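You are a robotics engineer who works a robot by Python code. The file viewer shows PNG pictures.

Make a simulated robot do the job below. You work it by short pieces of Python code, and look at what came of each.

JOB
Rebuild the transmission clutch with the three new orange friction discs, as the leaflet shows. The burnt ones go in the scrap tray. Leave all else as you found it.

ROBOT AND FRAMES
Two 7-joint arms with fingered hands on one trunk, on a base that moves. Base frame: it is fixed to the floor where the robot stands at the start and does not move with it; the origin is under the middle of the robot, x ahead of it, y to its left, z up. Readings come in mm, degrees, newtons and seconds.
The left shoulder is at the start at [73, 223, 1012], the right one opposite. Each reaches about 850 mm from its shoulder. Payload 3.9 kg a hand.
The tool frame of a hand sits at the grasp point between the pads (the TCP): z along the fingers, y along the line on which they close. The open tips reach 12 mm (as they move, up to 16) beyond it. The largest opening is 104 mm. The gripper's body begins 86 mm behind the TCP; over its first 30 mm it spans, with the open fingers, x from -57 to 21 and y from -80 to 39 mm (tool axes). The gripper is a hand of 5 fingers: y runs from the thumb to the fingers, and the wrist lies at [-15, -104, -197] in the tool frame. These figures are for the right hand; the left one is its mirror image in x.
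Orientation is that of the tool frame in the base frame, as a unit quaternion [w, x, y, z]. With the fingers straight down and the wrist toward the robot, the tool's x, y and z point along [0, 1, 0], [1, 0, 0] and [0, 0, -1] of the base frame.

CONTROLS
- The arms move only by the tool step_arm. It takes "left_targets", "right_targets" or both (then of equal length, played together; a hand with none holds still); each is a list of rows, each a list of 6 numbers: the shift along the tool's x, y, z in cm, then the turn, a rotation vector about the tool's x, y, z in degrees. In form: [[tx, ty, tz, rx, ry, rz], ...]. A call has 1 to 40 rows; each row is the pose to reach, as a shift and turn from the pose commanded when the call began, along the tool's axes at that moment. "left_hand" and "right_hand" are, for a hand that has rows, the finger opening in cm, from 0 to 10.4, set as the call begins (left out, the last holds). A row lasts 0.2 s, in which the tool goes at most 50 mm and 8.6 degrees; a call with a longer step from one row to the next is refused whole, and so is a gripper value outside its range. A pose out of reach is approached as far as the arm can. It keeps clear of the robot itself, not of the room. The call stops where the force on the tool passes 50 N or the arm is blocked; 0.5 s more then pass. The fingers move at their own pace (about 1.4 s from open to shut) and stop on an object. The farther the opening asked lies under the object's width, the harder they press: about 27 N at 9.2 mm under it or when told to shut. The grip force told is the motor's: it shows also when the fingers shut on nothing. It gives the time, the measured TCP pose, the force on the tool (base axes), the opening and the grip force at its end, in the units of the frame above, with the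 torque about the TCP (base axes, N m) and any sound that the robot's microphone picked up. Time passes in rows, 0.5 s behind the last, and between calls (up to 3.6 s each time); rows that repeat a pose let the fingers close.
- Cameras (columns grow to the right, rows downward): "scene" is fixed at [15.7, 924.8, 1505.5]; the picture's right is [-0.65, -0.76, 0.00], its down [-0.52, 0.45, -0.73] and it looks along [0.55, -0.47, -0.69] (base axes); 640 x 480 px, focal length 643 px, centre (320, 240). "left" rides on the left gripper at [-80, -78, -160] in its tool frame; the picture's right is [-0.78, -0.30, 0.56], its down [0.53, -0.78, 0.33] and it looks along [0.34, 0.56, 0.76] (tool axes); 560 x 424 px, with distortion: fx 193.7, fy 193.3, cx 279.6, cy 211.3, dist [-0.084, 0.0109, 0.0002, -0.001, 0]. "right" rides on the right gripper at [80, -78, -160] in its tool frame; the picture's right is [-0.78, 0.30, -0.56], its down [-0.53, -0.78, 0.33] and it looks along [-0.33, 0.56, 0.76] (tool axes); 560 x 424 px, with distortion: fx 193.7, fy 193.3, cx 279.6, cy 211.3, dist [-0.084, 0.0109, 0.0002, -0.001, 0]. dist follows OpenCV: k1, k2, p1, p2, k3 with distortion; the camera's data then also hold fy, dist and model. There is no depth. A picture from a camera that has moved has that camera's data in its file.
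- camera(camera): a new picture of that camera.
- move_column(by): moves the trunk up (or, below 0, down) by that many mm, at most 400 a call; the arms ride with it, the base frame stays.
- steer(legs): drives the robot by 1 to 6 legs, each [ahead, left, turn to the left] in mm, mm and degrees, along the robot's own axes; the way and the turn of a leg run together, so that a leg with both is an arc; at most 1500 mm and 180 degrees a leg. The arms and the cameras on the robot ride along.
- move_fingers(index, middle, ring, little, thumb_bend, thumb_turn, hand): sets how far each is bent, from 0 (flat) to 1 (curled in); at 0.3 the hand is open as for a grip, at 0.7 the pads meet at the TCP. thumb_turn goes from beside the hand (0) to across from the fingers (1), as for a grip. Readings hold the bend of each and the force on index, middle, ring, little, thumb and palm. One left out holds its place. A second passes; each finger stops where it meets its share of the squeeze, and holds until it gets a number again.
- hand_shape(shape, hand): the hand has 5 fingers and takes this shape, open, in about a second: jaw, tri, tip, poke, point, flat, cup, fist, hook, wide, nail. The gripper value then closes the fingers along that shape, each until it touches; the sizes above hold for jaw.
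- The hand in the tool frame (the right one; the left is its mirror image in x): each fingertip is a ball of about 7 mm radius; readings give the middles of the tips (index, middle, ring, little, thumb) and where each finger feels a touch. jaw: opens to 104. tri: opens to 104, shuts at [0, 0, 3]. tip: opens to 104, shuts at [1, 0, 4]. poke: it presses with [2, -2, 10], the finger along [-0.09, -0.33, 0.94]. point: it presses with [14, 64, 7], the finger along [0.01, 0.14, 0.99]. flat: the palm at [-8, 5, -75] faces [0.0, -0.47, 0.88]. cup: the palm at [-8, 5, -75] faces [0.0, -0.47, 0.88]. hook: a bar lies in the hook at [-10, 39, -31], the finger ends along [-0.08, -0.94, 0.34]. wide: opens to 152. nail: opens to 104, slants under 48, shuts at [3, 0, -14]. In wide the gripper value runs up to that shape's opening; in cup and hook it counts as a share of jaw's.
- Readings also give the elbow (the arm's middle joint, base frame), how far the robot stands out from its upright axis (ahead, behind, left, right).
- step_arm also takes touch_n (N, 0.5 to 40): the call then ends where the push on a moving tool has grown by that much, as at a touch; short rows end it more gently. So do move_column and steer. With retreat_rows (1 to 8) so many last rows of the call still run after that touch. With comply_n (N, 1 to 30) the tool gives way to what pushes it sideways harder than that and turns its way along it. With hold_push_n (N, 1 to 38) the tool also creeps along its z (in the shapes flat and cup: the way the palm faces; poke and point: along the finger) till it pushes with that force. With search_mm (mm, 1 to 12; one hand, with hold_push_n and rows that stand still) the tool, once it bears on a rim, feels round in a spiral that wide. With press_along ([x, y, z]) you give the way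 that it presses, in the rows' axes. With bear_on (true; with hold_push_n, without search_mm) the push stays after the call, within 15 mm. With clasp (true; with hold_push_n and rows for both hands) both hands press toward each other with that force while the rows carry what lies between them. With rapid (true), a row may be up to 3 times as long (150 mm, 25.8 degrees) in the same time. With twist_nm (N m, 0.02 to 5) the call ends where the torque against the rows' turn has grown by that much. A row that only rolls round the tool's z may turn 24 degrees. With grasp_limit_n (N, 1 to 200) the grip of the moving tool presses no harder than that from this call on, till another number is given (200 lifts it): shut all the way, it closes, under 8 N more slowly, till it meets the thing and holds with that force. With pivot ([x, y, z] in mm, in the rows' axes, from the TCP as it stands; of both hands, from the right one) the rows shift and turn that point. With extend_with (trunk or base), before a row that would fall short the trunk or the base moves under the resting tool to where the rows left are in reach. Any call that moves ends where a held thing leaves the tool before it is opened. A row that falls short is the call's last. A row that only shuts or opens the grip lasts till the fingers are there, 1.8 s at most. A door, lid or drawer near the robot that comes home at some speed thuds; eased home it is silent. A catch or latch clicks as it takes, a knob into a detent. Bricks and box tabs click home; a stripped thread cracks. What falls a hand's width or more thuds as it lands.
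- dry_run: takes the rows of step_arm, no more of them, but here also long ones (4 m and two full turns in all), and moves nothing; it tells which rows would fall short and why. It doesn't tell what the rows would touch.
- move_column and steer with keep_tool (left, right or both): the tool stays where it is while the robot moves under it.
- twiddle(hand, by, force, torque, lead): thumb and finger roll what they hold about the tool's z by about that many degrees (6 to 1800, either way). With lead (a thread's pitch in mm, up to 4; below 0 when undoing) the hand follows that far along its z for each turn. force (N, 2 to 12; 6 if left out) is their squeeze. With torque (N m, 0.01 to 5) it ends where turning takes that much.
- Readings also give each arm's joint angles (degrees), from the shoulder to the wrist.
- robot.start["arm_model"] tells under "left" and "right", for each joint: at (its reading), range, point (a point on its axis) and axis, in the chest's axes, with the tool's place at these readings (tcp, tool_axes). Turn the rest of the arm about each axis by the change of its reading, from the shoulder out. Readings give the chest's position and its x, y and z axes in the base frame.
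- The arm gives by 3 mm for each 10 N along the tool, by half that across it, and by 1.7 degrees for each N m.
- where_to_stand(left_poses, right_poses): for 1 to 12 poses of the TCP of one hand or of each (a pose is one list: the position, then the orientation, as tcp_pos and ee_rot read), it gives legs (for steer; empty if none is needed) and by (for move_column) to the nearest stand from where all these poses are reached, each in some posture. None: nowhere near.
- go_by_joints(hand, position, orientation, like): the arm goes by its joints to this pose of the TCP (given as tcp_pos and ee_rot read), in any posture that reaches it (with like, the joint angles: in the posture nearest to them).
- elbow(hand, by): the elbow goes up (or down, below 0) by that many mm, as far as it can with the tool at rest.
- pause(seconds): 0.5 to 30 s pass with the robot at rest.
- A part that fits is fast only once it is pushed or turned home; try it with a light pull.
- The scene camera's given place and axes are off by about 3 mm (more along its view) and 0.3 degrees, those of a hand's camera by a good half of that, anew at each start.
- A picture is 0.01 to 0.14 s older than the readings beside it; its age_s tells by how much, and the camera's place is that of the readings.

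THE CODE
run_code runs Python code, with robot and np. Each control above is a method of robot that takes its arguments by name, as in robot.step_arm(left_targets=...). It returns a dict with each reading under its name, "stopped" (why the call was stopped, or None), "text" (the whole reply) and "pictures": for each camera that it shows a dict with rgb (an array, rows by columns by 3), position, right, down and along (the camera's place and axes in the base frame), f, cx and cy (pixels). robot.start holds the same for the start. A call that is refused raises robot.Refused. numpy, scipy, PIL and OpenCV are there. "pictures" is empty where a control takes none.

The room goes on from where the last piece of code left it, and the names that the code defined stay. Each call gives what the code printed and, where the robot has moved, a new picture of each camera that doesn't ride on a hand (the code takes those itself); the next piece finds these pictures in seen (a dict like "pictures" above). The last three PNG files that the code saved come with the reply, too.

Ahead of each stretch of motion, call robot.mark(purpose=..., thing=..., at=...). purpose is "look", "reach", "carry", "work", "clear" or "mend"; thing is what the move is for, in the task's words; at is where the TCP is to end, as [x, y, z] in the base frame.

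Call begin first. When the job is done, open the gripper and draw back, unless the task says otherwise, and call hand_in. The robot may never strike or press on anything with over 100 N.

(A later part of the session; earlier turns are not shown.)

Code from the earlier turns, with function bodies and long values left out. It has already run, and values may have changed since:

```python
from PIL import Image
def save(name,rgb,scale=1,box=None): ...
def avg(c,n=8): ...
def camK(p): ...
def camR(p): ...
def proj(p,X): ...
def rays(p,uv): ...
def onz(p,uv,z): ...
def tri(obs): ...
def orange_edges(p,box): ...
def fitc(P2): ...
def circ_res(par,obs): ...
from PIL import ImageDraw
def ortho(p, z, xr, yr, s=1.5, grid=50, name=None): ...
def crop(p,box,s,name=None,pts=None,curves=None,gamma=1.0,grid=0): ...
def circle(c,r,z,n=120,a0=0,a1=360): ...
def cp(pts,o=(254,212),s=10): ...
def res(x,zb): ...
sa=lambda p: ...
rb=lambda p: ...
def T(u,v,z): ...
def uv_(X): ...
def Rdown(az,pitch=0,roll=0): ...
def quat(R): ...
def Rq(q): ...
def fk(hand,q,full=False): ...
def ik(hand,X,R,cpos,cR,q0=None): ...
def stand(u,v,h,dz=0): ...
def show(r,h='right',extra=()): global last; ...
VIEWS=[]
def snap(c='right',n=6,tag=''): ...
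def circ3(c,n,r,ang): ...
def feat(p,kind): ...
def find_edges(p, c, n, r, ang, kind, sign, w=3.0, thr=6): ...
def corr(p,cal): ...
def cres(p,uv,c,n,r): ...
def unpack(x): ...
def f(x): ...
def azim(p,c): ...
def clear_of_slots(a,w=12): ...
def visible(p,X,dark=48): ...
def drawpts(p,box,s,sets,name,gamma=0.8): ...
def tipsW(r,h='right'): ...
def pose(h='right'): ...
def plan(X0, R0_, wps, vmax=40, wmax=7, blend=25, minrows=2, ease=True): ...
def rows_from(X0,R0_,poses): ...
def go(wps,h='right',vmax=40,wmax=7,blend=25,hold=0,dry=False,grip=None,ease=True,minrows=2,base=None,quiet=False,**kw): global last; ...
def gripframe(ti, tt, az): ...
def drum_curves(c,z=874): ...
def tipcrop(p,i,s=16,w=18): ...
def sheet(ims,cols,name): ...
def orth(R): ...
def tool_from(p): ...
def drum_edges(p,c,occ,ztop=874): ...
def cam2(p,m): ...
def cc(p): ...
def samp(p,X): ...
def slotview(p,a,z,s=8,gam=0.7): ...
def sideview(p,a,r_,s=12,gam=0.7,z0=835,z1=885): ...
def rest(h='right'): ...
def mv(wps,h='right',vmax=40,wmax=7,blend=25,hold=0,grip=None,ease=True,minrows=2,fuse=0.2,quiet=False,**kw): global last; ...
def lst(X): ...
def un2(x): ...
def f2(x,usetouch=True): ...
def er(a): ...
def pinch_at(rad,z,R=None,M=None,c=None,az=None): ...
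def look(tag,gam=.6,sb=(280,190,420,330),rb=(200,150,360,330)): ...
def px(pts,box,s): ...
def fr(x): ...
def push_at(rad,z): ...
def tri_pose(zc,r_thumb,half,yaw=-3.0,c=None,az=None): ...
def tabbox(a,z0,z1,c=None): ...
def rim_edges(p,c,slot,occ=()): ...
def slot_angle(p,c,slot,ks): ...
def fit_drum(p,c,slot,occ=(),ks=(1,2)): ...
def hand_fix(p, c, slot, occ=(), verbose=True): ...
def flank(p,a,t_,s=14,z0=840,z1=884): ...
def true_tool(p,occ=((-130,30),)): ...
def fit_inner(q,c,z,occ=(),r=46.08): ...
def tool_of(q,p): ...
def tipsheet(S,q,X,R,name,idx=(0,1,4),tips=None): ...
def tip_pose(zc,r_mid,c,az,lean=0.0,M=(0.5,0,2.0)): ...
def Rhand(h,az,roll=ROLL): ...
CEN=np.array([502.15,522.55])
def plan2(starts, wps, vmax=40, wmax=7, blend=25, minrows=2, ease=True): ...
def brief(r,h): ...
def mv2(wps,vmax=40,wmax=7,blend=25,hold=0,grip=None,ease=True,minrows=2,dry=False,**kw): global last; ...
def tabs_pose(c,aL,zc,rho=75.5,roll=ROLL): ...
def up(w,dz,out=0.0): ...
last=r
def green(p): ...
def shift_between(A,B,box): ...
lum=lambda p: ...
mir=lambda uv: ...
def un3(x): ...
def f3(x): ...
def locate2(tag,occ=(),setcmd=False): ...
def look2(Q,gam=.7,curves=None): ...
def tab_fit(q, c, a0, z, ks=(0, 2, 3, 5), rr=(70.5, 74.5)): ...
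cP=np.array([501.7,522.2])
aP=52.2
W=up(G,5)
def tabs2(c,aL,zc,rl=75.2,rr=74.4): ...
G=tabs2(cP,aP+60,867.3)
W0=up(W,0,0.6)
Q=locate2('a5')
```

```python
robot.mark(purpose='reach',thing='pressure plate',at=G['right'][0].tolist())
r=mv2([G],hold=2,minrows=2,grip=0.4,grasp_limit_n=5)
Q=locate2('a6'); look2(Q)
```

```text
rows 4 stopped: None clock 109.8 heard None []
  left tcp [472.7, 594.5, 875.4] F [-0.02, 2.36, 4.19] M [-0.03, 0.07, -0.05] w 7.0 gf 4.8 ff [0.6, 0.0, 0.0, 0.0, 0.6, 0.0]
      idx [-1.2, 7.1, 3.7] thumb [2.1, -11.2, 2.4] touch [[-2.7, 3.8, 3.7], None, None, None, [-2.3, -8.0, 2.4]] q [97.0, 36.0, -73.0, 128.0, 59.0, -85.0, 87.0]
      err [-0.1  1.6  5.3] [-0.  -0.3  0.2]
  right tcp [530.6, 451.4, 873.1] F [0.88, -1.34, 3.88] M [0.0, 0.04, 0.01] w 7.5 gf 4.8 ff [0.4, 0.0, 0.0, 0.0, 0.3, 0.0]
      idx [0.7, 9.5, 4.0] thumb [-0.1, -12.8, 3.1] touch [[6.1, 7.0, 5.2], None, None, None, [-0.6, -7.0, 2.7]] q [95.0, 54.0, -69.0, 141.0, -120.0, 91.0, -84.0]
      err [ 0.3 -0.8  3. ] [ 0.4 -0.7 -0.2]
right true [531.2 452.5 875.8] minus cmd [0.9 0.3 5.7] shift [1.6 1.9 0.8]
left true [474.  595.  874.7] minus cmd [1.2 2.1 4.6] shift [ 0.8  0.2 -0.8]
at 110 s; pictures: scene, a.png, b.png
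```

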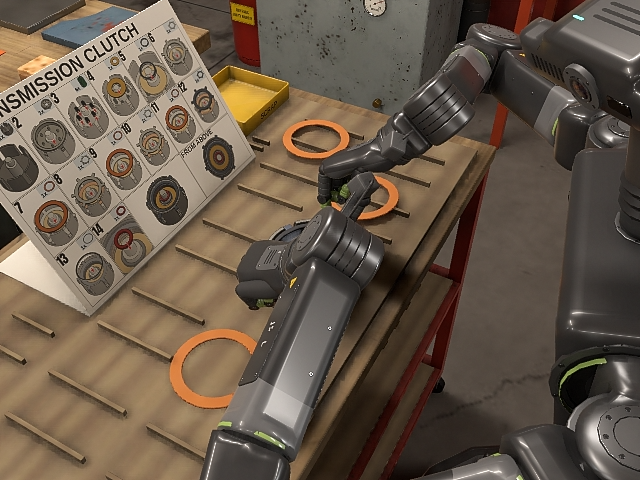

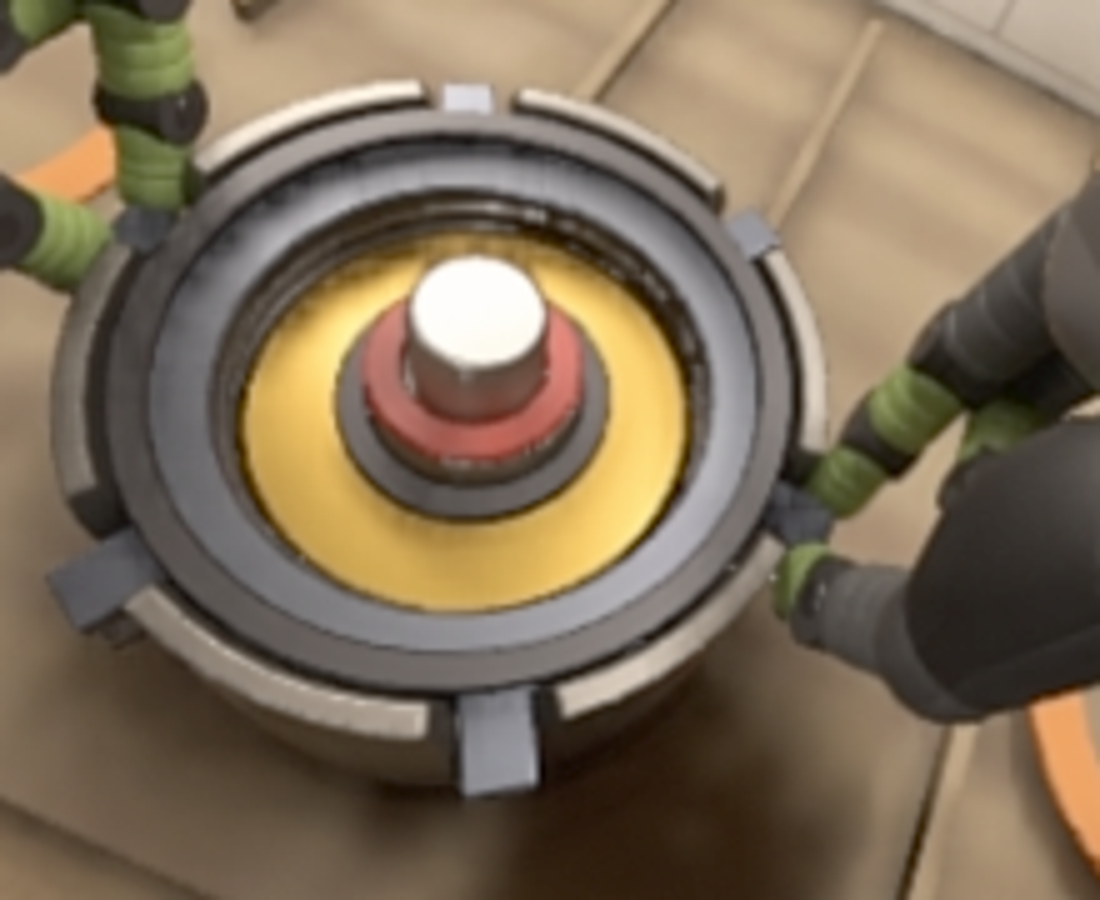

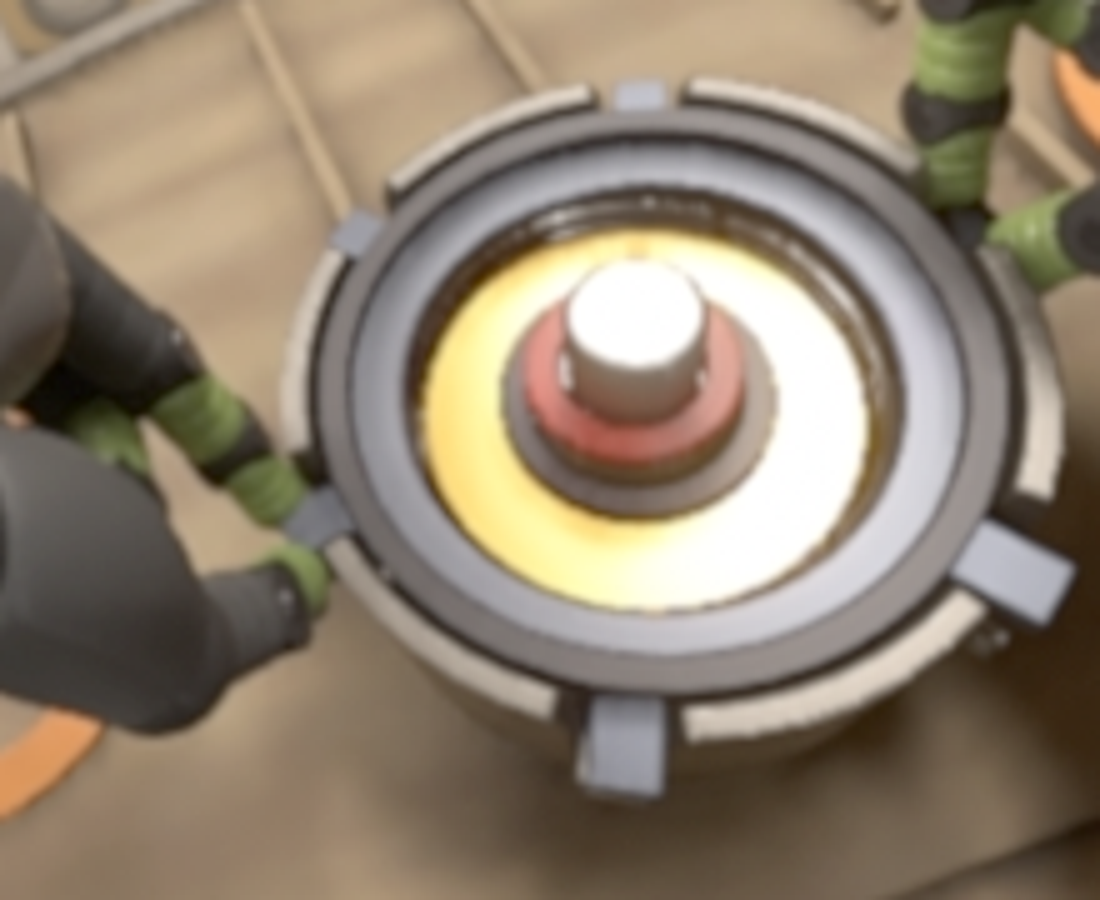

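```python
print(last['text'])
print([k for k in robot.start.keys()])
print(robot.start.get('text','')[:3000])
```

```text
clock: 109.8
left_tcp_pos: [472.7, 594.5, 875.4]
left_ee_rot: [0.118, 0.551, 0.823, -0.076]
left_contact_force: [-0.7, 7.0, 7.3]
left_mean force: [-0.02, 2.36, 4.19]
left_moment: [-0.03, 0.07, -0.05]
left_grip_width: 7.0
left_finger_force: 4.8
left_shape: tip
left_bend: [0.7, 0.98, 1.0, 1.0, 0.66, 1.0]
left_finger forces: [0.6, 0.0, 0.0, 0.0, 0.6, 0.0]
left_fingertips: [[-1.2, 7.1, 3.7], [8.8, -2.7, -54.8], [24.8, -4.7, -63.8], [37.5, -6.6, -68.2], [2.1, -11.2, 2.4]]
left_touch: [[-2.7, 3.8, 3.7], -, -, -, [-2.3, -8.0, 2.4]]
left_joint angles: [97.2, 36.0, -73.2, 128.5, 59.1, -84.6, 87.4]
left_elbow: [191.2, 871.5, 988.0]
right_tcp_pos: [530.6, 451.4, 873.1]
right_ee_rot: [-0.112, 0.553, 0.821, 0.084]
right_contact_force: [2.2, -2.7, 6.3]
right_mean force: [0.88, -1.34, 3.88]
right_moment: [0.0, 0.04, 0.01]
right_grip_width: 7.5
right_finger_force: 4.8
right_shape: tip
right_bend: [0.68, 0.94, 0.97, 0.98, 0.66, 1.0]
right_finger forces: [0.4, 0.0, 0.0, 0.0, 0.3, 0.0]
right_fingertips: [[0.7, 9.5, 4.0], [-8.4, -2.6, -49.5], [-25.2, -6.4, -57.6], [-37.2, -7.7, -63.7], [-0.1, -12.8, 3.1]]
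right_touch: [[6.1, 7.0, 5.2], -, -, -, [-0.6, -7.0, 2.7]]
right_joint angles: [94.8, 53.9, -68.7, 141.1, -120.4, 90.8, -83.9]
right_elbow: [573.5, 76.2, 987.6]
left joints allow a turn about the tool's z of: [240.0, -140.0]
right joints allow a turn about the tool's z of: [290.0, -60.0]
trunk travel left (down, up): [-140.0, 251.0]
robot x, y, heading: [91.5, 348.4, 30.4]
stands out: [500.0, 435.0, 470.0, 548.0]
chest position: [122.9, 366.2, 1018.6]
chest axes: [[0.8425, 0.4903, -0.2233], [-0.503, 0.8643, 0.0], [0.193, 0.1123, 0.9747]]
['stopped', 'text', 'clock', 'left_tcp_pos', 'left_ee_rot', 'left_contact_force', 'left_moment', 'left_grip_width', 'left_finger_force', 'left_shape', 'left_bend', 'left_finger forces', 'left_fingertips', 'left_joint angles', 'left_elbow', 'right_tcp_pos', 'right_ee_rot', 'right_contact_force', 'right_moment', 'right_grip_width', 'right_finger_force', 'right_shape', 'right_bend', 'right_finger forces', 'right_fingertips', 'right_joint angles', 'right_elbow', 'trunk travel left (down, up)', 'robot x, y, heading', 'stands out', 'chest position', 'chest axes', 'pictures', 'arm_model']
clock: 0.0
left_tcp_pos: [293.0, 413.2, 1050.5]
left_ee_rot: [0.001, 0.708, 0.706, -0.001]
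left_contact_force: [-0.1, -0.9, -0.2]
left_moment: [0.01, 0.02, -0.01]
left_grip_width: 103.8
left_finger_force: 0.1
left_shape: jaw
left_bend: [0.3, 0.3, 0.3, 0.3, 0.3, 0.97]
left_finger forces: [0.0, 0.0, 0.0, 0.1, 0.0, 0.0]
left_fingertips: [[-6.0, 58.3, 2.5], [10.5, 58.8, 3.7], [28.3, 60.6, 0.9], [43.1, 57.0, -19.1], [0.2, -58.8, 2.7]]
left_joint angles: [-0.8, 84.0, 78.7, 124.3, 103.4, -115.2, 31.6]
left_elbow: [73.2, 550.5, 997.5]
right_tcp_pos: [499.9, 1.7, 995.8]
right_ee_rot: [0.001, 0.707, 0.707, -0.001]
right_contact_force: [0.4, -0.2, 0.3]
right_moment: [0.0, 0.0, -0.02]
right_grip_width: 103.8
right_finger_force: 0.1
right_shape: jaw
right_bend: [0.3, 0.3, 0.3, 0.3, 0.3, 0.97]
right_finger forces: [0.1, 0.0, 0.0, 0.0, 0.0, 0.0]
right_fingertips: [[5.9, 57.2, 3.1], [-10.7, 58.9, 3.7], [-28.3, 59.6, -0.3], [-42.2, 56.9, -18.9], [0.1, -59.1, 2.6]]
right_joint angles: [110.0, 14.7, -64.3, 103.2, -115.8, 111.5, -103.1]
right_elbow: [393.5, -290.2, 1062.9]
trunk travel left (down, up): [-142.0, 250.0]
robot x, y, heading: [2.9, 1.4, -0.1]
stands out: [576.0, 435.0, 618.0, 353.0]
chest position: [35.3, 2.2, 1020.4]
chest axes: [[0.9753, -0.0004, -0.2207], [0.0, 1.0, -0.0019], [0.2207, 0.0019, 0.9753]]
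at 110 s; pictures: none, as the robot has not moved
```

```python
r=robot.pause(seconds=0.6); last=r
for h in ('left','right'): brief(r,h); print('   now',r[h+'_contact_force'],r[h+'_bend'])
Q=locate2('a7')
qr,ql=Q['right'][0],Q['left'][0]
def tipsT(h): return Q[h][1]+np.array(last[h+'_fingertips'])[[0,4]]@Q[h][2].T
def tabbox(c,a,z,w=5.5,r0=61,r1=76):
    e=er(a); t=np.array([-e[1],e[0],0]); C=np.r_[c[:2],z]
    return np.array([C+r0*e-w*t,C+r1*e-w*t,C+r1*e+w*t,C+r0*e+w*t])
def near(q,X,half,s,**k):
    u,v=proj(q,np.array([X]))[0]; return crop(q,(int(u-half),int(v-half),int(u+half),int(v+half)),s,**k)
ims=[]
for q in (qr,ql):
    for h,a in (('left',aP+60),('right',aP-120)):
        cur=[(tabbox(cP,a,874.3),'cyan'),(tabbox(cP,a,865.3),'yellow')]
        ims.append(near(q,np.r_[cP,870]+74*er(a),24,11,gamma=.55,pts=[(tipsT(h),'red')],curves=cur))
sheet(ims,2,'a.png')
```

```text
left tcp [470.4, 600.5, 873.9] F [-0.72, 10.39, 8.04] M [-0.01, -0.04, 0.07] w 5.2 gf 0.1 ff [0.0, 0.0, 0.0, 0.0, 0.1, 0.1]
      idx [-2.8, 4.8, 3.8] thumb [1.5, -9.4, 0.7] touch None q [97.0, 36.0, -73.0, 129.0, 59.0, -85.0, 87.0]
   now [-3.6, 13.7, 5.3] [0.7, 0.99, 1.0, 1.0, 0.66, 1.0]
  right tcp [529.7, 451.6, 875.2] F [2.3, -4.09, 10.16] M [0.0, -0.05, -0.05] w 6.9 gf 5.4 ff [1.3, 0.0, 0.0, 0.0, 0.1, 0.0]
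      idx [0.3, 10.0, 4.6] thumb [-0.4, -15.3, 2.7] touch [[6.2, 8.1, 5.6], None, None, None, None] q [95.0, 54.0, -68.0, 141.0, -120.0, 91.0, -84.0]
   now [5.1, -4.3, 8.3] [0.66, 0.96, 0.99, 1.0, 0.65, 1.0]
right true [531.5 453.5 875.9] minus cmd [1.3 1.3 5.9] shift [-0.4  2.4  0.4]
left true [473.4 600.  873.8] minus cmd [0.5 7.  3.8] shift [1.6 0.5 0.3]
at 110 s; pictures: scene, a.png
```

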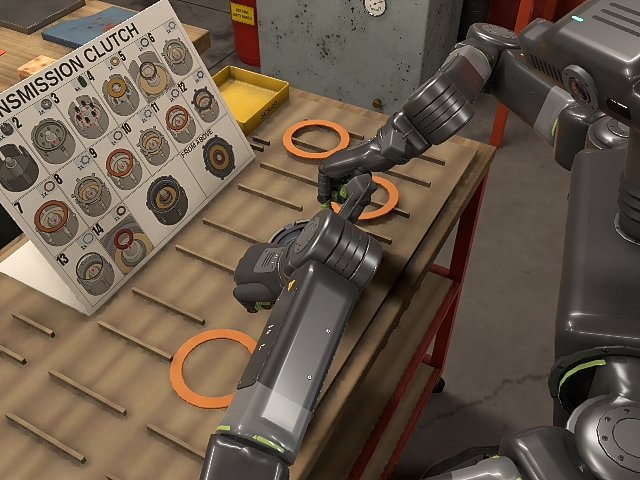

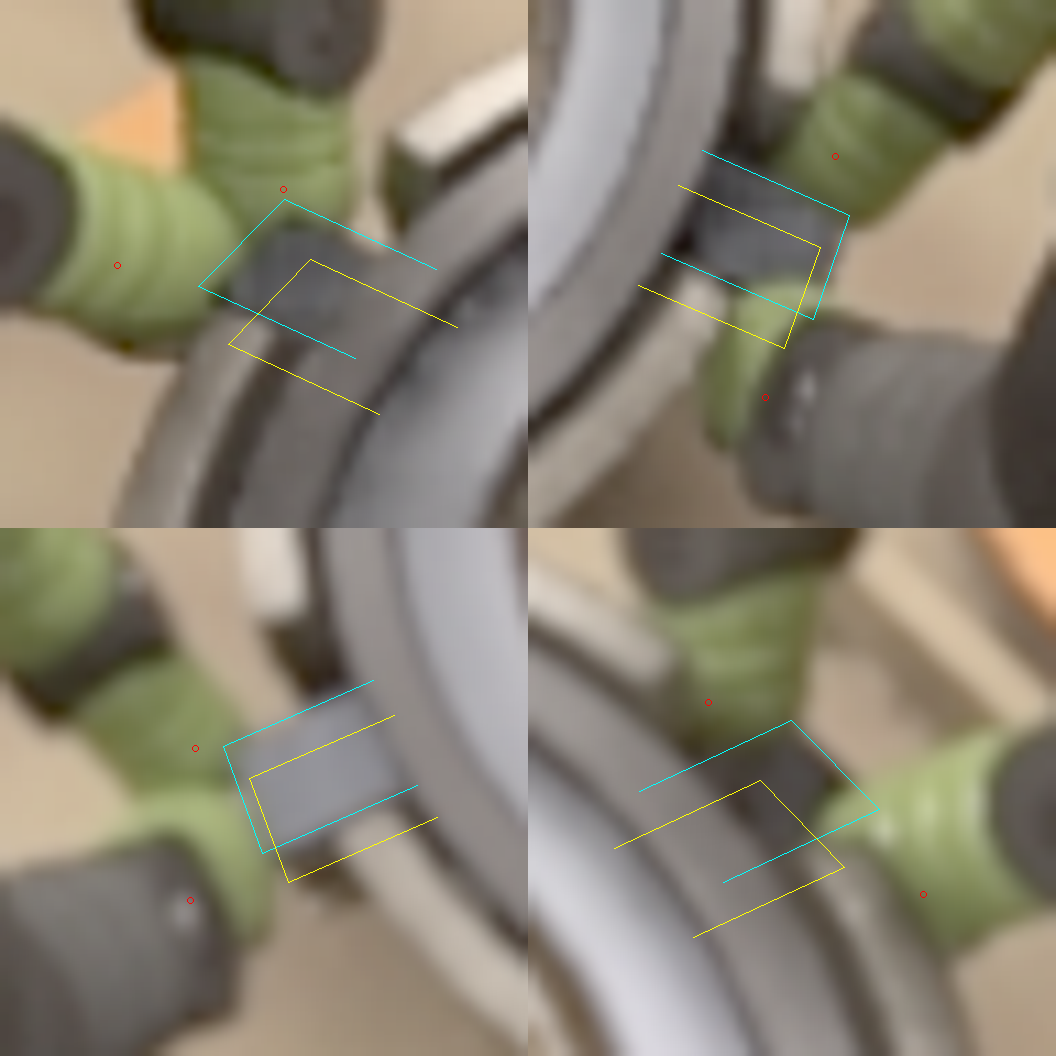

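```python
def sideview(q,X,R,tips,x=0,s=12,yr=(-42,42),zr=(-45,20),gam=.6,extra=None):
    yy=np.arange(yr[0],yr[1],1/s); zz=np.arange(zr[0],zr[1],1/s)
    P=X+x*R[:,0]+zz[:,None,None]*R[:,2]+yy[None,:,None]*R[:,1]
    im=Image.fromarray((255*(samp(q,P)/255.)**gam).astype(np.uint8)); d=ImageDraw.Draw(im,'RGBA')
    for y in range(int(np.ceil(yr[0]/10)*10),yr[1],10): d.line([((y-yr[0])*s,0),((y-yr[0])*s,im.size[1])],fill=(0,255,255,50)); d.text(((y-yr[0])*s+2,2),str(y),fill='yellow')
    for z in range(int(np.ceil(zr[0]/10)*10),zr[1],10): d.line([(0,(z-zr[0])*s),(im.size[0],(z-zr[0])*s)],fill=(0,255,255,50)); d.text((2,(z-zr[0])*s+2),str(z),fill='yellow')
    for t in tips:
        u,v=(t[1]-yr[0])*s,(t[2]-zr[0])*s; d.ellipse([u-3,v-3,u+3,v+3],fill='red'); d.ellipse([u-7*s,v-7*s,u+7*s,v+7*s],outline=(255,0,0,120))
    v=R.T@(q['position']-X); print('view dir in tool',(v/np.linalg.norm(v)).round(2))
    return im
a=sideview(ql,Q['right'][1],Q['right'][2],np.array(last['right_fingertips'])[[0,4]]); a.save('a.png')
b=sideview(qr,Q['left'][1],Q['left'][2],np.array(last['left_fingertips'])[[0,4]]); b.save('b.png')
S=snap('scene',6,'Sa7'); crop(cc(S),(220,150,400,330),6,'c.png',gamma=.6)
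```

```text
view dir in tool [ 0.73 -0.33 -0.59]
view dir in tool [-0.72 -0.37 -0.59]
at 110 s; pictures: a.png, b.png, c.png
```

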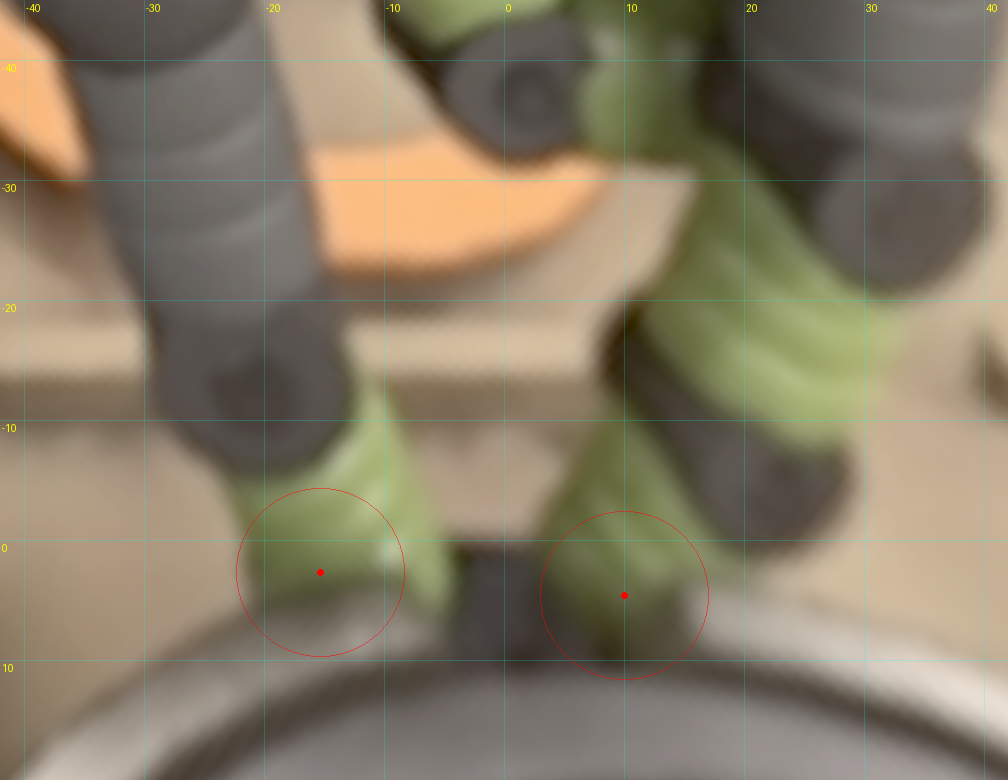

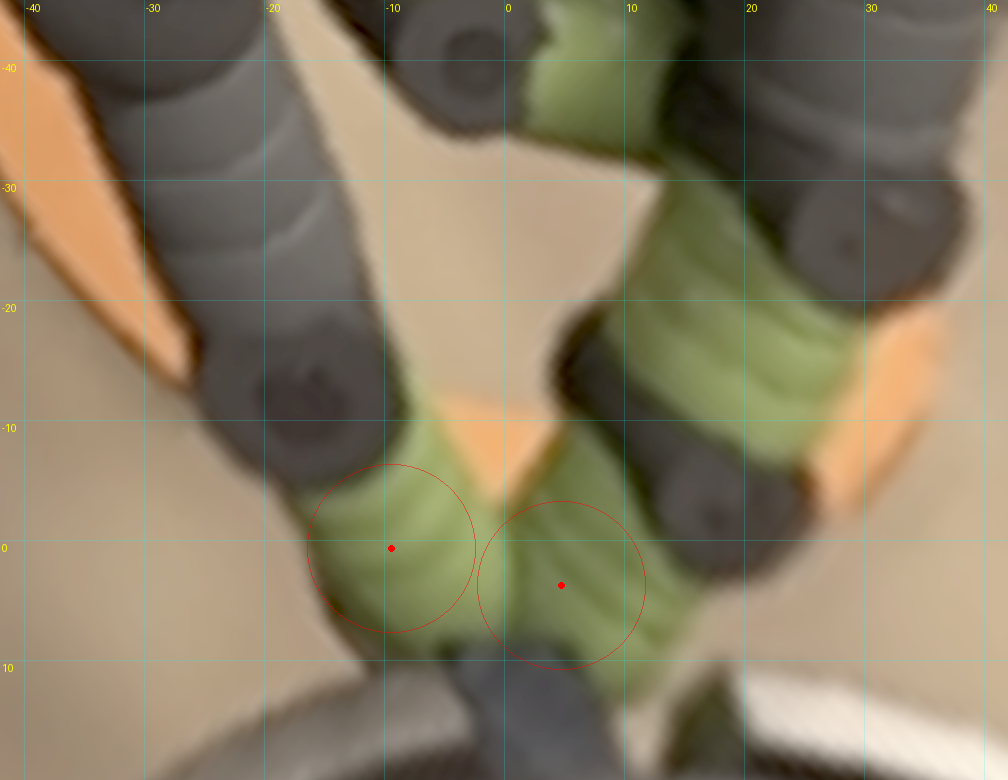

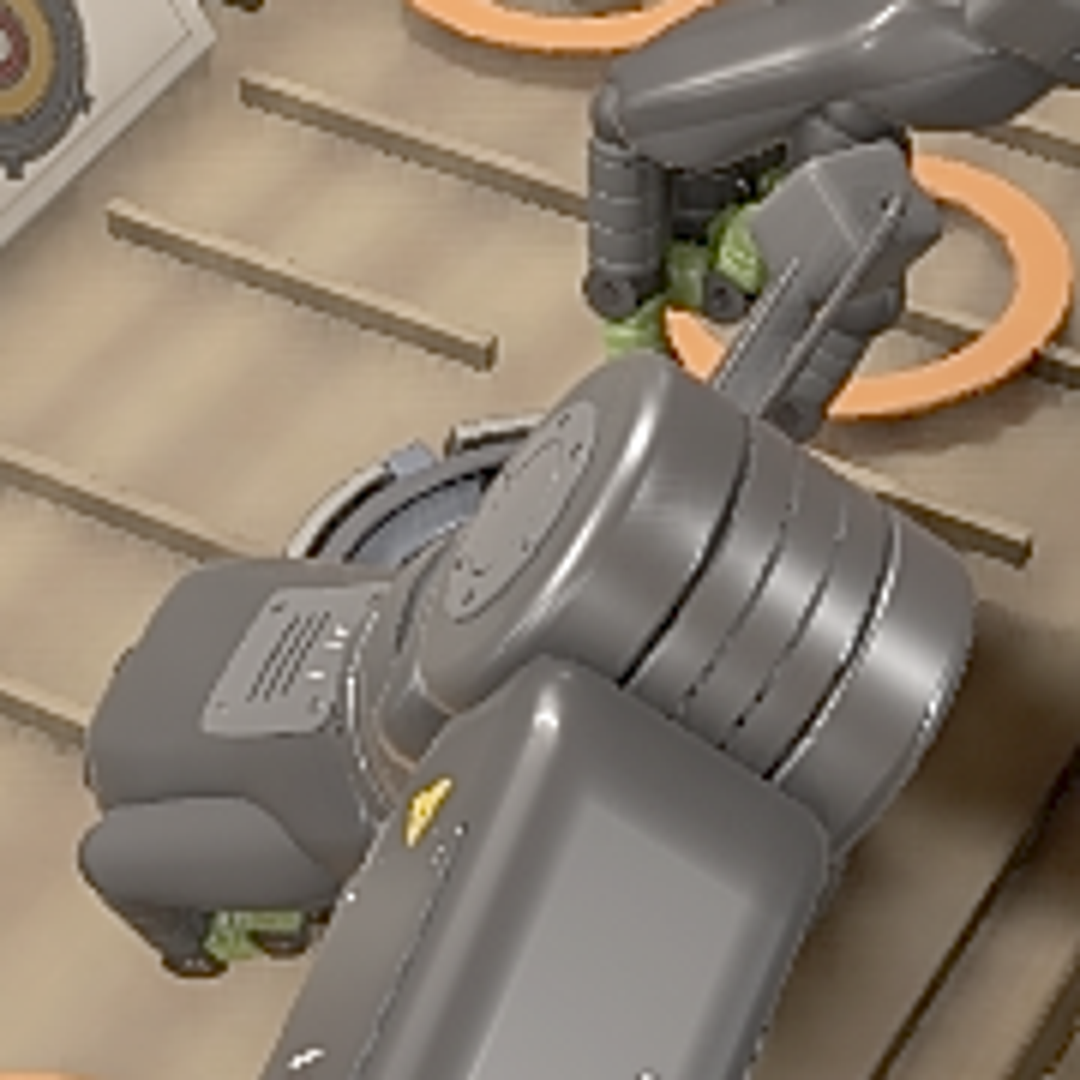

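```python
for i,p in enumerate(VIEWS):
    rd=p.get('read',{})
    print(i,p.get('tag'),p.get('cam'),rd.get('clock'),np.round(p['position']).tolist(),rd.get('heard'),rd.get('right_shape'),rd.get('right_tcp_pos'),rd.get('right_contact_force'),rd.get('right_finger forces'),rd.get('right_grip_width'),rd.get('right_finger_force'))
```

```text
0, 1506.0] None nail [464.7, 477.5, 866.9] [1.4, 1.4, 2.4] [12.9, 0.0, 0.1, 0.0, 6.2, 0.0] 2.7 12.1
32 R13 right 34.8 [354.0, 468.0, 1027.0] None nail [464.7, 477.5, 866.9] [1.4, 1.4, 2.4] [12.9, 0.0, 0.1, 0.0, 6.2, 0.0] 2.7 12.1
33 S14 scene 35.9 [16.0, 925.0, 1506.0] None nail [466.9, 477.4, 867.7] [2.9, 1.1, -4.5] [14.3, 0.0, 0.1, 0.0, 7.4, 0.1] 0.9 13.6
34 R14 right 35.9 [355.0, 466.0, 1028.0] None nail [466.9, 477.4, 867.7] [2.9, 1.1, -4.5] [14.3, 0.0, 0.1, 0.0, 7.4, 0.1] 0.9 13.6
35 S15 scene 37.0 [16.0, 925.0, 1506.0] pop nail [465.3, 476.1, 873.7] [1.9, 1.2, -1.7] [13.6, 0.1, 0.1, 0.0, 11.0, 0.0] 1.0 13.8
36 R15 right 37.0 [354.0, 466.0, 1033.0] pop nail [465.3, 476.1, 873.7] [1.9, 1.2, -1.7] [13.6, 0.1, 0.1, 0.0, 11.0, 0.0] 1.0 13.8
37 S16 scene 38.9 [16.0, 925.0, 1506.0] None nail [464.0, 476.1, 888.7] [0.6, 0.2, -1.0] [15.7, 0.0, 0.0, 0.0, 11.1, 0.0] 0.8 14.2
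38 R16 right 38.9 [353.0, 466.0, 1048.0] None nail [464.0, 476.1, 888.7] [0.6, 0.2, -1.0] [15.7, 0.0, 0.0, 0.0, 11.1, 0.0] 0.8 14.2
39 S17 scene 40.6 [16.0, 925.0, 1506.0] None nail [466.0, 477.6, 908.7] [-0.2, -0.3, -1.2] [17.9, 0.0, 0.0, 0.1, 13.5, 0.0] 1.4 13.8
40 R17 right 40.6 [355.0, 467.0, 1067.0] None nail [466.0, 477.6, 908.7] [-0.2, -0.3, -1.2] [17.9, 0.0, 0.0, 0.1, 13.5, 0.0] 1.4 13.8
41 S18 scene 42.3 [16.0, 925.0, 1506.0] None nail [465.8, 476.8, 883.7] [0.2, 0.6, -0.1] [0.0, 0.1, 0.0, 0.1, 0.1, 0.0] 0.0 13.3
42 R18 right 42.3 [354.0, 466.0, 1043.0] None nail [465.8, 476.8, 883.7] [0.2, 0.6, -0.1] [0.0, 0.1, 0.0, 0.1, 0.1, 0.0] 0.0 13.3
43 S19 scene 46.5 [16.0, 925.0, 1506.0] None nail [446.9, 557.7, 874.9] [-0.3, 0.1, 1.0] [0.3, 0.0, 0.1, 0.1, 0.0, 0.0] 6.9 0.0
44 R19 right 46.5 [337.0, 532.0, 1036.0] None nail [446.9, 557.7, 874.9] [-0.3, 0.1, 1.0] [0.3, 0.0, 0.1, 0.1, 0.0, 0.0] 6.9 0.0
45 S20 scene 50.8 [16.0, 925.0, 1506.0] None tri [462.9, 476.2, 904.0] [0.2, 0.4, -1.3] [0.1, 0.0, 0.0, 0.0, 0.0, 0.1] 40.9 0.2
46 R20 right 50.8 [352.0, 466.0, 1064.0] None tri [462.9, 476.2, 904.0] [0.2, 0.4, -1.3] [0.1, 0.0, 0.0, 0.0, 0.0, 0.1] 40.9 0.2
47 S21 scene 54.0 [16.0, 925.0, 1506.0] None tri [463.7, 473.5, 875.6] [0.3, 0.2, -0.1] [0.1, 0.4, 0.0, 0.0, 0.0, 0.0] 34.7 0.1
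48 R21 right 54.0 [352.0, 469.0, 1035.0] None tri [463.7, 473.5, 875.6] [0.3, 0.2, -0.1] [0.1, 0.4, 0.0, 0.0, 0.0, 0.0] 34.7 0.1
49 S22 scene 56.5 [16.0, 925.0, 1506.0] None tri [461.4, 478.4, 883.2] [-11.3, 9.9, 20.6] [0.0, 0.0, 0.0, 0.0, 0.0, 0.1] 19.2 12.8
50 R22 right 56.5 [350.0, 471.0, 1042.0] None tri [461.4, 478.4, 883.2] [-11.3, 9.9, 20.6] [0.0, 0.0, 0.0, 0.0, 0.0, 0.1] 19.2 12.8
51 S23 scene 57.8 [16.0, 925.0, 1506.0] None tri [464.2, 477.6, 882.9] [0.5, 1.4, 20.8] [12.2, 6.3, 0.0, 0.1, 0.1, 0.0] 13.6 0.1
52 R23 right 57.8 [351.0, 472.0, 1042.0] None tri [464.2, 477.6, 882.9] [0.5, 1.4, 20.8] [12.2, 6.3, 0.0, 0.1, 0.1, 0.0] 13.6 0.1
53 S24 scene 61.0 [16.0, 925.0, 1506.0] None tri [462.5, 477.5, 903.5] [-0.4, 0.8, 0.0] [0.1, 0.0, 0.1, 0.0, 0.1, 0.0] 33.9 0.1
54 R24 right 61.0 [352.0, 472.0, 1063.0] None tri [462.5, 477.5, 903.5] [-0.4, 0.8, 0.0] [0.1, 0.0, 0.1, 0.0, 0.1, 0.0] 33.9 0.1
55 S25 scene 65.1 [16.0, 925.0, 1506.0] None tip [465.4, 475.1, 885.4] [-0.4, 0.6, -0.2] [0.0, 0.0, 0.1, 0.0, 0.0, 0.0] 35.5 0.1
56 R25 right 65.1 [354.0, 460.0, 1045.0] None tip [465.4, 475.1, 885.4] [-0.4, 0.6, -0.2] [0.0, 0.0, 0.1, 0.0, 0.0, 0.0] 35.5 0.1
57 R26 right 66.8 [353.0, 459.0, 1031.0] None tip [463.7, 474.2, 872.7] [-0.5, 1.0, 0.0] [0.1, 0.1, 0.0, 0.1, 0.1, 0.0] 35.5 0.1
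58 S27 scene 68.4 [16.0, 925.0, 1506.0] None tip [463.7, 474.2, 872.9] [0.5, 0.2, 0.5] [5.3, 0.0, 0.0, 0.1, 5.0, 0.1] 25.6 7.5
59 R27 right 68.4 [353.0, 459.0, 1031.0] None tip [463.7, 474.2, 872.9] [0.5, 0.2, 0.5] [5.3, 0.0, 0.0, 0.1, 5.0, 0.1] 25.6 7.5
60 S28 scene 70.7 [16.0, 925.0, 1506.0] None tip [463.5, 475.1, 879.9] [0.0, -0.4, -2.9] [4.5, 0.0, 0.1, 0.1, 4.8, 0.0] 24.4 7.0
61 R28 right 70.7 [351.0, 460.0, 1039.0] None tip [463.5, 475.1, 879.9] [0.0, -0.4, -2.9] [4.5, 0.0, 0.1, 0.1, 4.8, 0.0] 24.4 7.0
62 R29 right 72.9 [350.0, 458.0, 1032.0] None tip [462.7, 472.4, 871.5] [-0.4, -0.7, 0.2] [0.2, 0.0, 0.1, 0.0, 0.0, 0.1] 33.9 0.0
63 S30 scene 75.3 [16.0, 925.0, 1506.0] None tip [463.6, 473.6, 875.1] [-0.4, 0.0, 9.3] [0.0, 0.0, 0.0, 0.0, 0.0, 0.0] 22.3 7.7
64 R30 right 75.3 [350.0, 460.0, 1034.0] None tip [463.6, 473.6, 875.1] [-0.4, 0.0, 9.3] [0.0, 0.0, 0.0, 0.0, 0.0, 0.0] 22.3 7.7
65 S31 scene 78.8 [16.0, 925.0, 1506.0] None tip [462.7, 473.8, 904.0] [-0.8, -1.7, -0.7] [0.1, 0.0, 0.1, 0.0, 0.1, 0.0] 34.1 0.1
66 R31 right 78.8 [351.0, 460.0, 1064.0] None tip [462.7, 473.8, 904.0] [-0.8, -1.7, -0.7] [0.1, 0.0, 0.1, 0.0, 0.1, 0.0] 34.1 0.1
67 L32 left 85.3 [402.0, 565.0, 1141.0] None tip [462.6, 473.0, 903.3] [-0.5, 0.1, -0.9] [0.0, 0.0, 0.0, 0.1, 0.0, 0.0] 33.9 0.0
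68 L33 left 91.6 [414.0, 535.0, 1072.0] None tip [531.0, 452.9, 895.4] [-0.7, -0.1, 0.1] [0.1, 0.0, 0.1, 0.1, 0.0, 0.0] 19.3 0.0
69 R33 right 91.6 [446.0, 453.0, 1072.0] None tip [531.0, 452.9, 895.4] [-0.7, -0.1, 0.1] [0.1, 0.0, 0.1, 0.1, 0.0, 0.0] 19.3 0.0
70 R34 right 93.6 [447.0, 452.0, 1050.0] None tip [531.5, 450.7, 874.6] [0.6, 0.5, -0.1] [0.1, 0.1, 0.0, 0.1, 0.0, 0.0] 19.3 0.0
71 L34 left 93.6 [414.0, 533.0, 1050.0] None tip [531.5, 450.7, 874.6] [0.6, 0.5, -0.1] [0.1, 0.1, 0.0, 0.1, 0.0, 0.0] 19.3 0.0
72 R35 right 96.1 [448.0, 450.0, 1051.0] None tip [534.9, 451.4, 874.6] [8.8, 1.3, 5.1] [12.2, 0.0, 0.1, 0.0, 0.0, 0.0] 0.0 4.9
73 L35 left 96.1 [414.0, 533.0, 1052.0] None tip [534.9, 451.4, 874.6] [8.8, 1.3, 5.1] [12.2, 0.0, 0.1, 0.0, 0.0, 0.0] 0.0 4.9
74 R36 right 98.7 [450.0, 451.0, 1052.0] None tip [535.2, 451.2, 876.8] [-0.8, -0.9, -0.3] [0.0, 0.0, 0.1, 0.0, 0.5, 0.0] 18.5 0.1
75 L36 left 98.7 [414.0, 534.0, 1054.0] None tip [535.2, 451.2, 876.8] [-0.8, -0.9, -0.3] [0.0, 0.0, 0.1, 0.0, 0.5, 0.0] 18.5 0.1
76 R37 right 100.0 [438.0, 452.0, 1047.0] None tip [526.1, 452.2, 871.8] [2.1, -1.7, 1.4] [1.9, 0.1, 0.1, 0.0, 0.2, 0.0] 17.4 0.1
77 L37 left 100.0 [412.0, 532.0, 1047.0] None tip [526.1, 452.2, 871.8] [2.1, -1.7, 1.4] [1.9, 0.1, 0.1, 0.0, 0.2, 0.0] 17.4 0.1
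78 Ra1 right 100.0 [438.0, 452.0, 1047.0] None tip [526.1, 452.2, 871.8] [2.1, -1.7, 1.4] [1.9, 0.1, 0.1, 0.0, 0.2, 0.0] 17.4 0.1
79 La1 left 100.0 [412.0, 532.0, 1047.0] None tip [526.1, 452.2, 871.8] [2.1, -1.7, 1.4] [1.9, 0.1, 0.1, 0.0, 0.2, 0.0] 17.4 0.1
80 Ra2 right 101.2 [442.0, 452.0, 1050.0] None tip [529.2, 451.3, 874.2] [-0.8, -0.3, -0.3] [0.0, 0.0, 0.0, 0.0, 0.1, 0.0] 19.0 0.0
81 La2 left 101.2 [413.0, 533.0, 1050.0] None tip [529.2, 451.3, 874.2] [-0.8, -0.3, -0.3] [0.0, 0.0, 0.0, 0.0, 0.1, 0.0] 19.0 0.0
82 Ra3 right 102.9 [442.0, 451.0, 1051.0] None tip [529.2, 451.0, 874.6] [0.4, -0.8, 0.9] [1.9, 0.0, 0.1, 0.0, 1.6, 0.1] 5.8 3.0
83 La3 left 102.9 [413.0, 535.0, 1053.0] None tip [529.2, 451.0, 874.6] [0.4, -0.8, 0.9] [1.9, 0.0, 0.1, 0.0, 1.6, 0.1] 5.8 3.0
84 Ra4 right 104.7 [445.0, 450.0, 1054.0] None tip [530.2, 452.1, 879.7] [0.1, -1.2, 3.6] [3.4, 0.1, 0.0, 0.0, 3.1, 0.0] 5.5 2.8
85 La4 left 104.7 [414.0, 534.0, 1058.0] None tip [530.2, 452.1, 879.7] [0.1, -1.2, 3.6] [3.4, 0.1, 0.0, 0.0, 3.1, 0.0] 5.5 2.8
86 Ra5 right 108.0 [444.0, 452.0, 1046.0] None tip [530.0, 451.6, 870.9] [0.0, -0.2, -0.3] [0.1, 0.1, 0.0, 0.0, 0.0, 0.0] 20.1 0.0
87 La5 left 108.0 [413.0, 533.0, 1047.0] None tip [530.0, 451.6, 870.9] [0.0, -0.2, -0.3] [0.1, 0.1, 0.0, 0.0, 0.0, 0.0] 20.1 0.0
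88 Ra6 right 109.8 [443.0, 451.0, 1050.0] None tip [530.6, 451.4, 873.1] [2.2, -2.7, 6.3] [0.4, 0.0, 0.0, 0.0, 0.3, 0.0] 7.5 4.8
89 La6 left 109.8 [412.0, 535.0, 1051.0] None tip [530.6, 451.4, 873.1] [2.2, -2.7, 6.3] [0.4, 0.0, 0.0, 0.0, 0.3, 0.0] 7.5 4.8
90 Ra7 right 110.4 [445.0, 452.0, 1050.0] None tip [529.7, 451.6, 875.2] [5.1, -4.3, 8.3] [1.3, 0.0, 0.0, 0.0, 0.1, 0.0] 6.9 5.4
91 La7 left 110.4 [412.0, 539.0, 1049.0] None tip [529.7, 451.6, 875.2] [5.1, -4.3, 8.3] [1.3, 0.0, 0.0, 0.0, 0.1, 0.0] 6.9 5.4
92 Sa7 scene 110.4 [16.0, 925.0, 1506.0] None tip [529.7, 451.6, 875.2] [5.1, -4.3, 8.3] [1.3, 0.0, 0.0, 0.0, 0.1, 0.0] 6.9 5.4
at 110 s; pictures: none, as the robot has not moved
```

```python
for i in (27,28,29,30,31,32,34,36,50,52,57,59,61,62,64,70,72,74):
    p=VIEWS[i]; rd=p['read']; X=np.array(rd['right_tcp_pos']); R=Rq(rd['right_ee_rot']); t=np.array(rd['right_fingertips'])[[0,4]]
    Wt=X+t@R.T
    print(p['tag'],rd['right_shape'],'tips',t.tolist(),'z',Wt[:,2].round(1),'r',np.linalg.norm(Wt[:,:2]-CEN,axis=1).round(1),'F',rd['right_contact_force'],'ff',rd['right_finger forces'],'touch',rd.get('right_touch'),'w',rd['right_grip_width'],rd['right_finger_force'],rd['right_bend'])
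ims=[crop(cc(VIEWS[i]),(200,150,360,330),3.3,gamma=.6) for i in (59,61,64,50)]
sheet(ims,2,'a.png')
ims=[crop(cc(VIEWS[i]),(280,190,400,310),4.5,gamma=.6) for i in (58,60,63,49)]
sheet(ims,2,'b.png')
```

```text
S11 nail tips [[2.6, 13.9, -14.1], [3.5, -15.1, -15.3]] z [882.3 883.5] r [44.8 73.8] F [0.2, -1.6, 1.2] ff [2.8, 0.0, 0.0, 0.0, 0.0, 0.1] touch [[1.2, 44.8, -28.3], None, None, None, None] w 13.9 0.0 [0.73, 0.93, 0.95, 0.96, 0.5, 1.0]
R11 nail tips [[2.6, 13.9, -14.1], [3.5, -15.1, -15.3]] z [882.3 883.5] r [44.8 73.8] F [0.2, -1.6, 1.2] ff [2.8, 0.0, 0.0, 0.0, 0.0, 0.1] touch [[1.2, 44.8, -28.3], None, None, None, None] w 13.9 0.0 [0.73, 0.93, 0.95, 0.96, 0.5, 1.0]
S12 nail tips [[3.7, 11.9, -13.5], [3.1, -12.4, -14.4]] z [880.1 880.8] r [47.5 71.7] F [-0.5, -0.7, 4.4] ff [5.5, 0.1, 0.0, 0.1, 0.1, 0.0] touch [[1.2, 44.1, -29.5], None, None, None, None] w 9.2 0.1 [0.74, 0.93, 0.95, 0.96, 0.5, 1.0]
R12 nail tips [[3.7, 11.9, -13.5], [3.1, -12.4, -14.4]] z [880.1 880.8] r [47.5 71.7] F [-0.5, -0.7, 4.4] ff [5.5, 0.1, 0.0, 0.1, 0.1, 0.0] touch [[1.2, 44.1, -29.5], None, None, None, None] w 9.2 0.1 [0.74, 0.93, 0.95, 0.96, 0.5, 1.0]
S13 nail tips [[3.7, 8.4, -14.7], [3.7, -7.4, -15.8]] z [881.6 882.7] r [50.3 66.1] F [1.4, 1.4, 2.4] ff [12.9, 0.0, 0.1, 0.0, 6.2, 0.0] touch [[2.9, 6.5, -8.4], None, None, None, [1.1, -3.1, -10.4]] w 2.7 12.1 [0.75, 0.98, 0.99, 1.0, 0.5, 1.0]
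R13 nail tips [[3.7, 8.4, -14.7], [3.7, -7.4, -15.8]] z [881.6 882.7] r [50.3 66.1] F [1.4, 1.4, 2.4] ff [12.9, 0.0, 0.1, 0.0, 6.2, 0.0] touch [[2.9, 6.5, -8.4], None, None, None, [1.1, -3.1, -10.4]] w 2.7 12.1 [0.75, 0.98, 0.99, 1.0, 0.5, 1.0]
R14 nail tips [[4.2, 7.7, -13.7], [3.7, -7.4, -15.8]] z [881.4 883.5] r [49.6 64.7] F [2.9, 1.1, -4.5] ff [14.3, 0.0, 0.1, 0.0, 7.4, 0.1] touch [[2.3, 4.7, -8.6], None, None, None, [0.0, -1.8, -8.4]] w 0.9 13.6 [0.75, 1.0, 1.0, 1.0, 0.5, 1.0]
R15 nail tips [[4.2, 7.7, -13.7], [3.7, -7.4, -15.8]] z [887.4 889.5] r [51.6 66.7] F [1.9, 1.2, -1.7] ff [13.6, 0.1, 0.1, 0.0, 11.0, 0.0] touch [[1.1, 2.2, -8.3], None, None, None, [-1.5, -2.4, -8.9]] w 1.0 13.8 [0.75, 1.0, 1.0, 1.0, 1.0, 1.0]
R22 tri tips [[7.3, 10.9, 2.0], [-1.2, -6.9, -1.6]] z [881.4 884.7] r [49.7 67. ] F [-11.3, 9.9, 20.6] ff [0.0, 0.0, 0.0, 0.0, 0.0, 0.1] touch None w 19.2 12.8 [0.7, 0.7, 1.0, 1.0, 0.63, 1.0]
R23 tri tips [[8.2, 10.8, 2.4], [0.4, -16.9, 3.6]] z [880.8 879. ] r [48.3 75.6] F [0.5, 1.4, 20.8] ff [12.2, 6.3, 0.0, 0.1, 0.1, 0.0] touch [[10.2, 10.6, 9.9], [-9.4, 9.3, 9.9], None, None, None] w 13.6 0.1 [0.69, 0.68, 0.95, 0.97, 0.65, 1.0]
R26 tip tips [[0.4, 24.1, 3.8], [0.3, -24.5, 3.0]] z [869.  869.6] r [37.7 86.3] F [-0.5, 1.0, 0.0] ff [0.1, 0.1, 0.0, 0.1, 0.1, 0.0] touch None w 35.5 0.1 [0.57, 0.93, 0.95, 0.96, 0.57, 1.0]
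R27 tip tips [[-0.4, 17.9, 2.9], [0.1, -18.0, 2.1]] z [870.1 870.7] r [43.9 79.8] F [0.5, 0.2, 0.5] ff [5.3, 0.0, 0.0, 0.1, 5.0, 0.1] touch [[0.0, 15.0, 3.3], None, None, None, [-0.4, -14.5, 2.1]] w 25.6 7.5 [0.62, 0.99, 1.0, 1.0, 0.61, 1.0]
R28 tip tips [[1.2, 17.2, 3.5], [-0.5, -16.7, 1.2]] z [876.4 878.7] r [44.1 77.9] F [0.0, -0.4, -2.9] ff [4.5, 0.0, 0.1, 0.1, 4.8, 0.0] touch [[-0.2, 15.3, 2.7], None, None, None, [0.1, -14.4, 2.1]] w 24.4 7.0 [0.62, 1.0, 1.0, 1.0, 0.61, 1.0]
R29 tip tips [[-0.2, 23.4, 3.7], [-0.3, -24.2, 3.2]] z [867.8 868.3] r [40.4 88. ] F [-0.4, -0.7, 0.2] ff [0.2, 0.0, 0.1, 0.0, 0.0, 0.1] touch None w 33.9 0.0 [0.57, 0.95, 0.97, 0.98, 0.57, 1.0]
R30 tip tips [[1.6, 16.3, 4.0], [-0.8, -18.1, 1.4]] z [871.2 873.6] r [46.  80.4] F [-0.4, 0.0, 9.3] ff [0.0, 0.0, 0.0, 0.0, 0.0, 0.0] touch None w 22.3 7.7 [0.63, 1.0, 1.0, 1.0, 0.61, 1.0]
R34 tip tips [[1.5, 17.4, 4.6], [-0.1, -18.3, 2.6]] z [870.6 872. ] r [77. 79.] F [0.6, 0.5, -0.1] ff [0.1, 0.1, 0.0, 0.1, 0.0, 0.0] touch None w 19.3 0.0 [0.6, 0.93, 0.95, 0.96, 0.62, 1.0]
R35 tip tips [[2.9, 1.6, 4.4], [-4.0, -1.6, 2.0]] z [871.2 871.6] r [74.4 81.6] F [8.8, 1.3, 5.1] ff [12.2, 0.0, 0.1, 0.0, 0.0, 0.0] touch [[1.5, -0.2, 3.3], None, None, None, None] w 0.0 4.9 [0.69, 0.98, 1.0, 1.0, 0.7, 1.0]
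R36 tip tips [[-0.2, 16.2, 4.3], [-0.5, -18.5, 3.0]] z [872.7 873.6] r [80.2 79.4] F [-0.8, -0.9, -0.3] ff [0.0, 0.0, 0.1, 0.0, 0.5, 0.0] touch [None, None, None, None, [2.8, -11.9, 3.6]] w 18.5 0.1 [0.62, 0.93, 0.95, 0.96, 0.63, 1.0]
at 110 s; pictures: a.png, b.png
```

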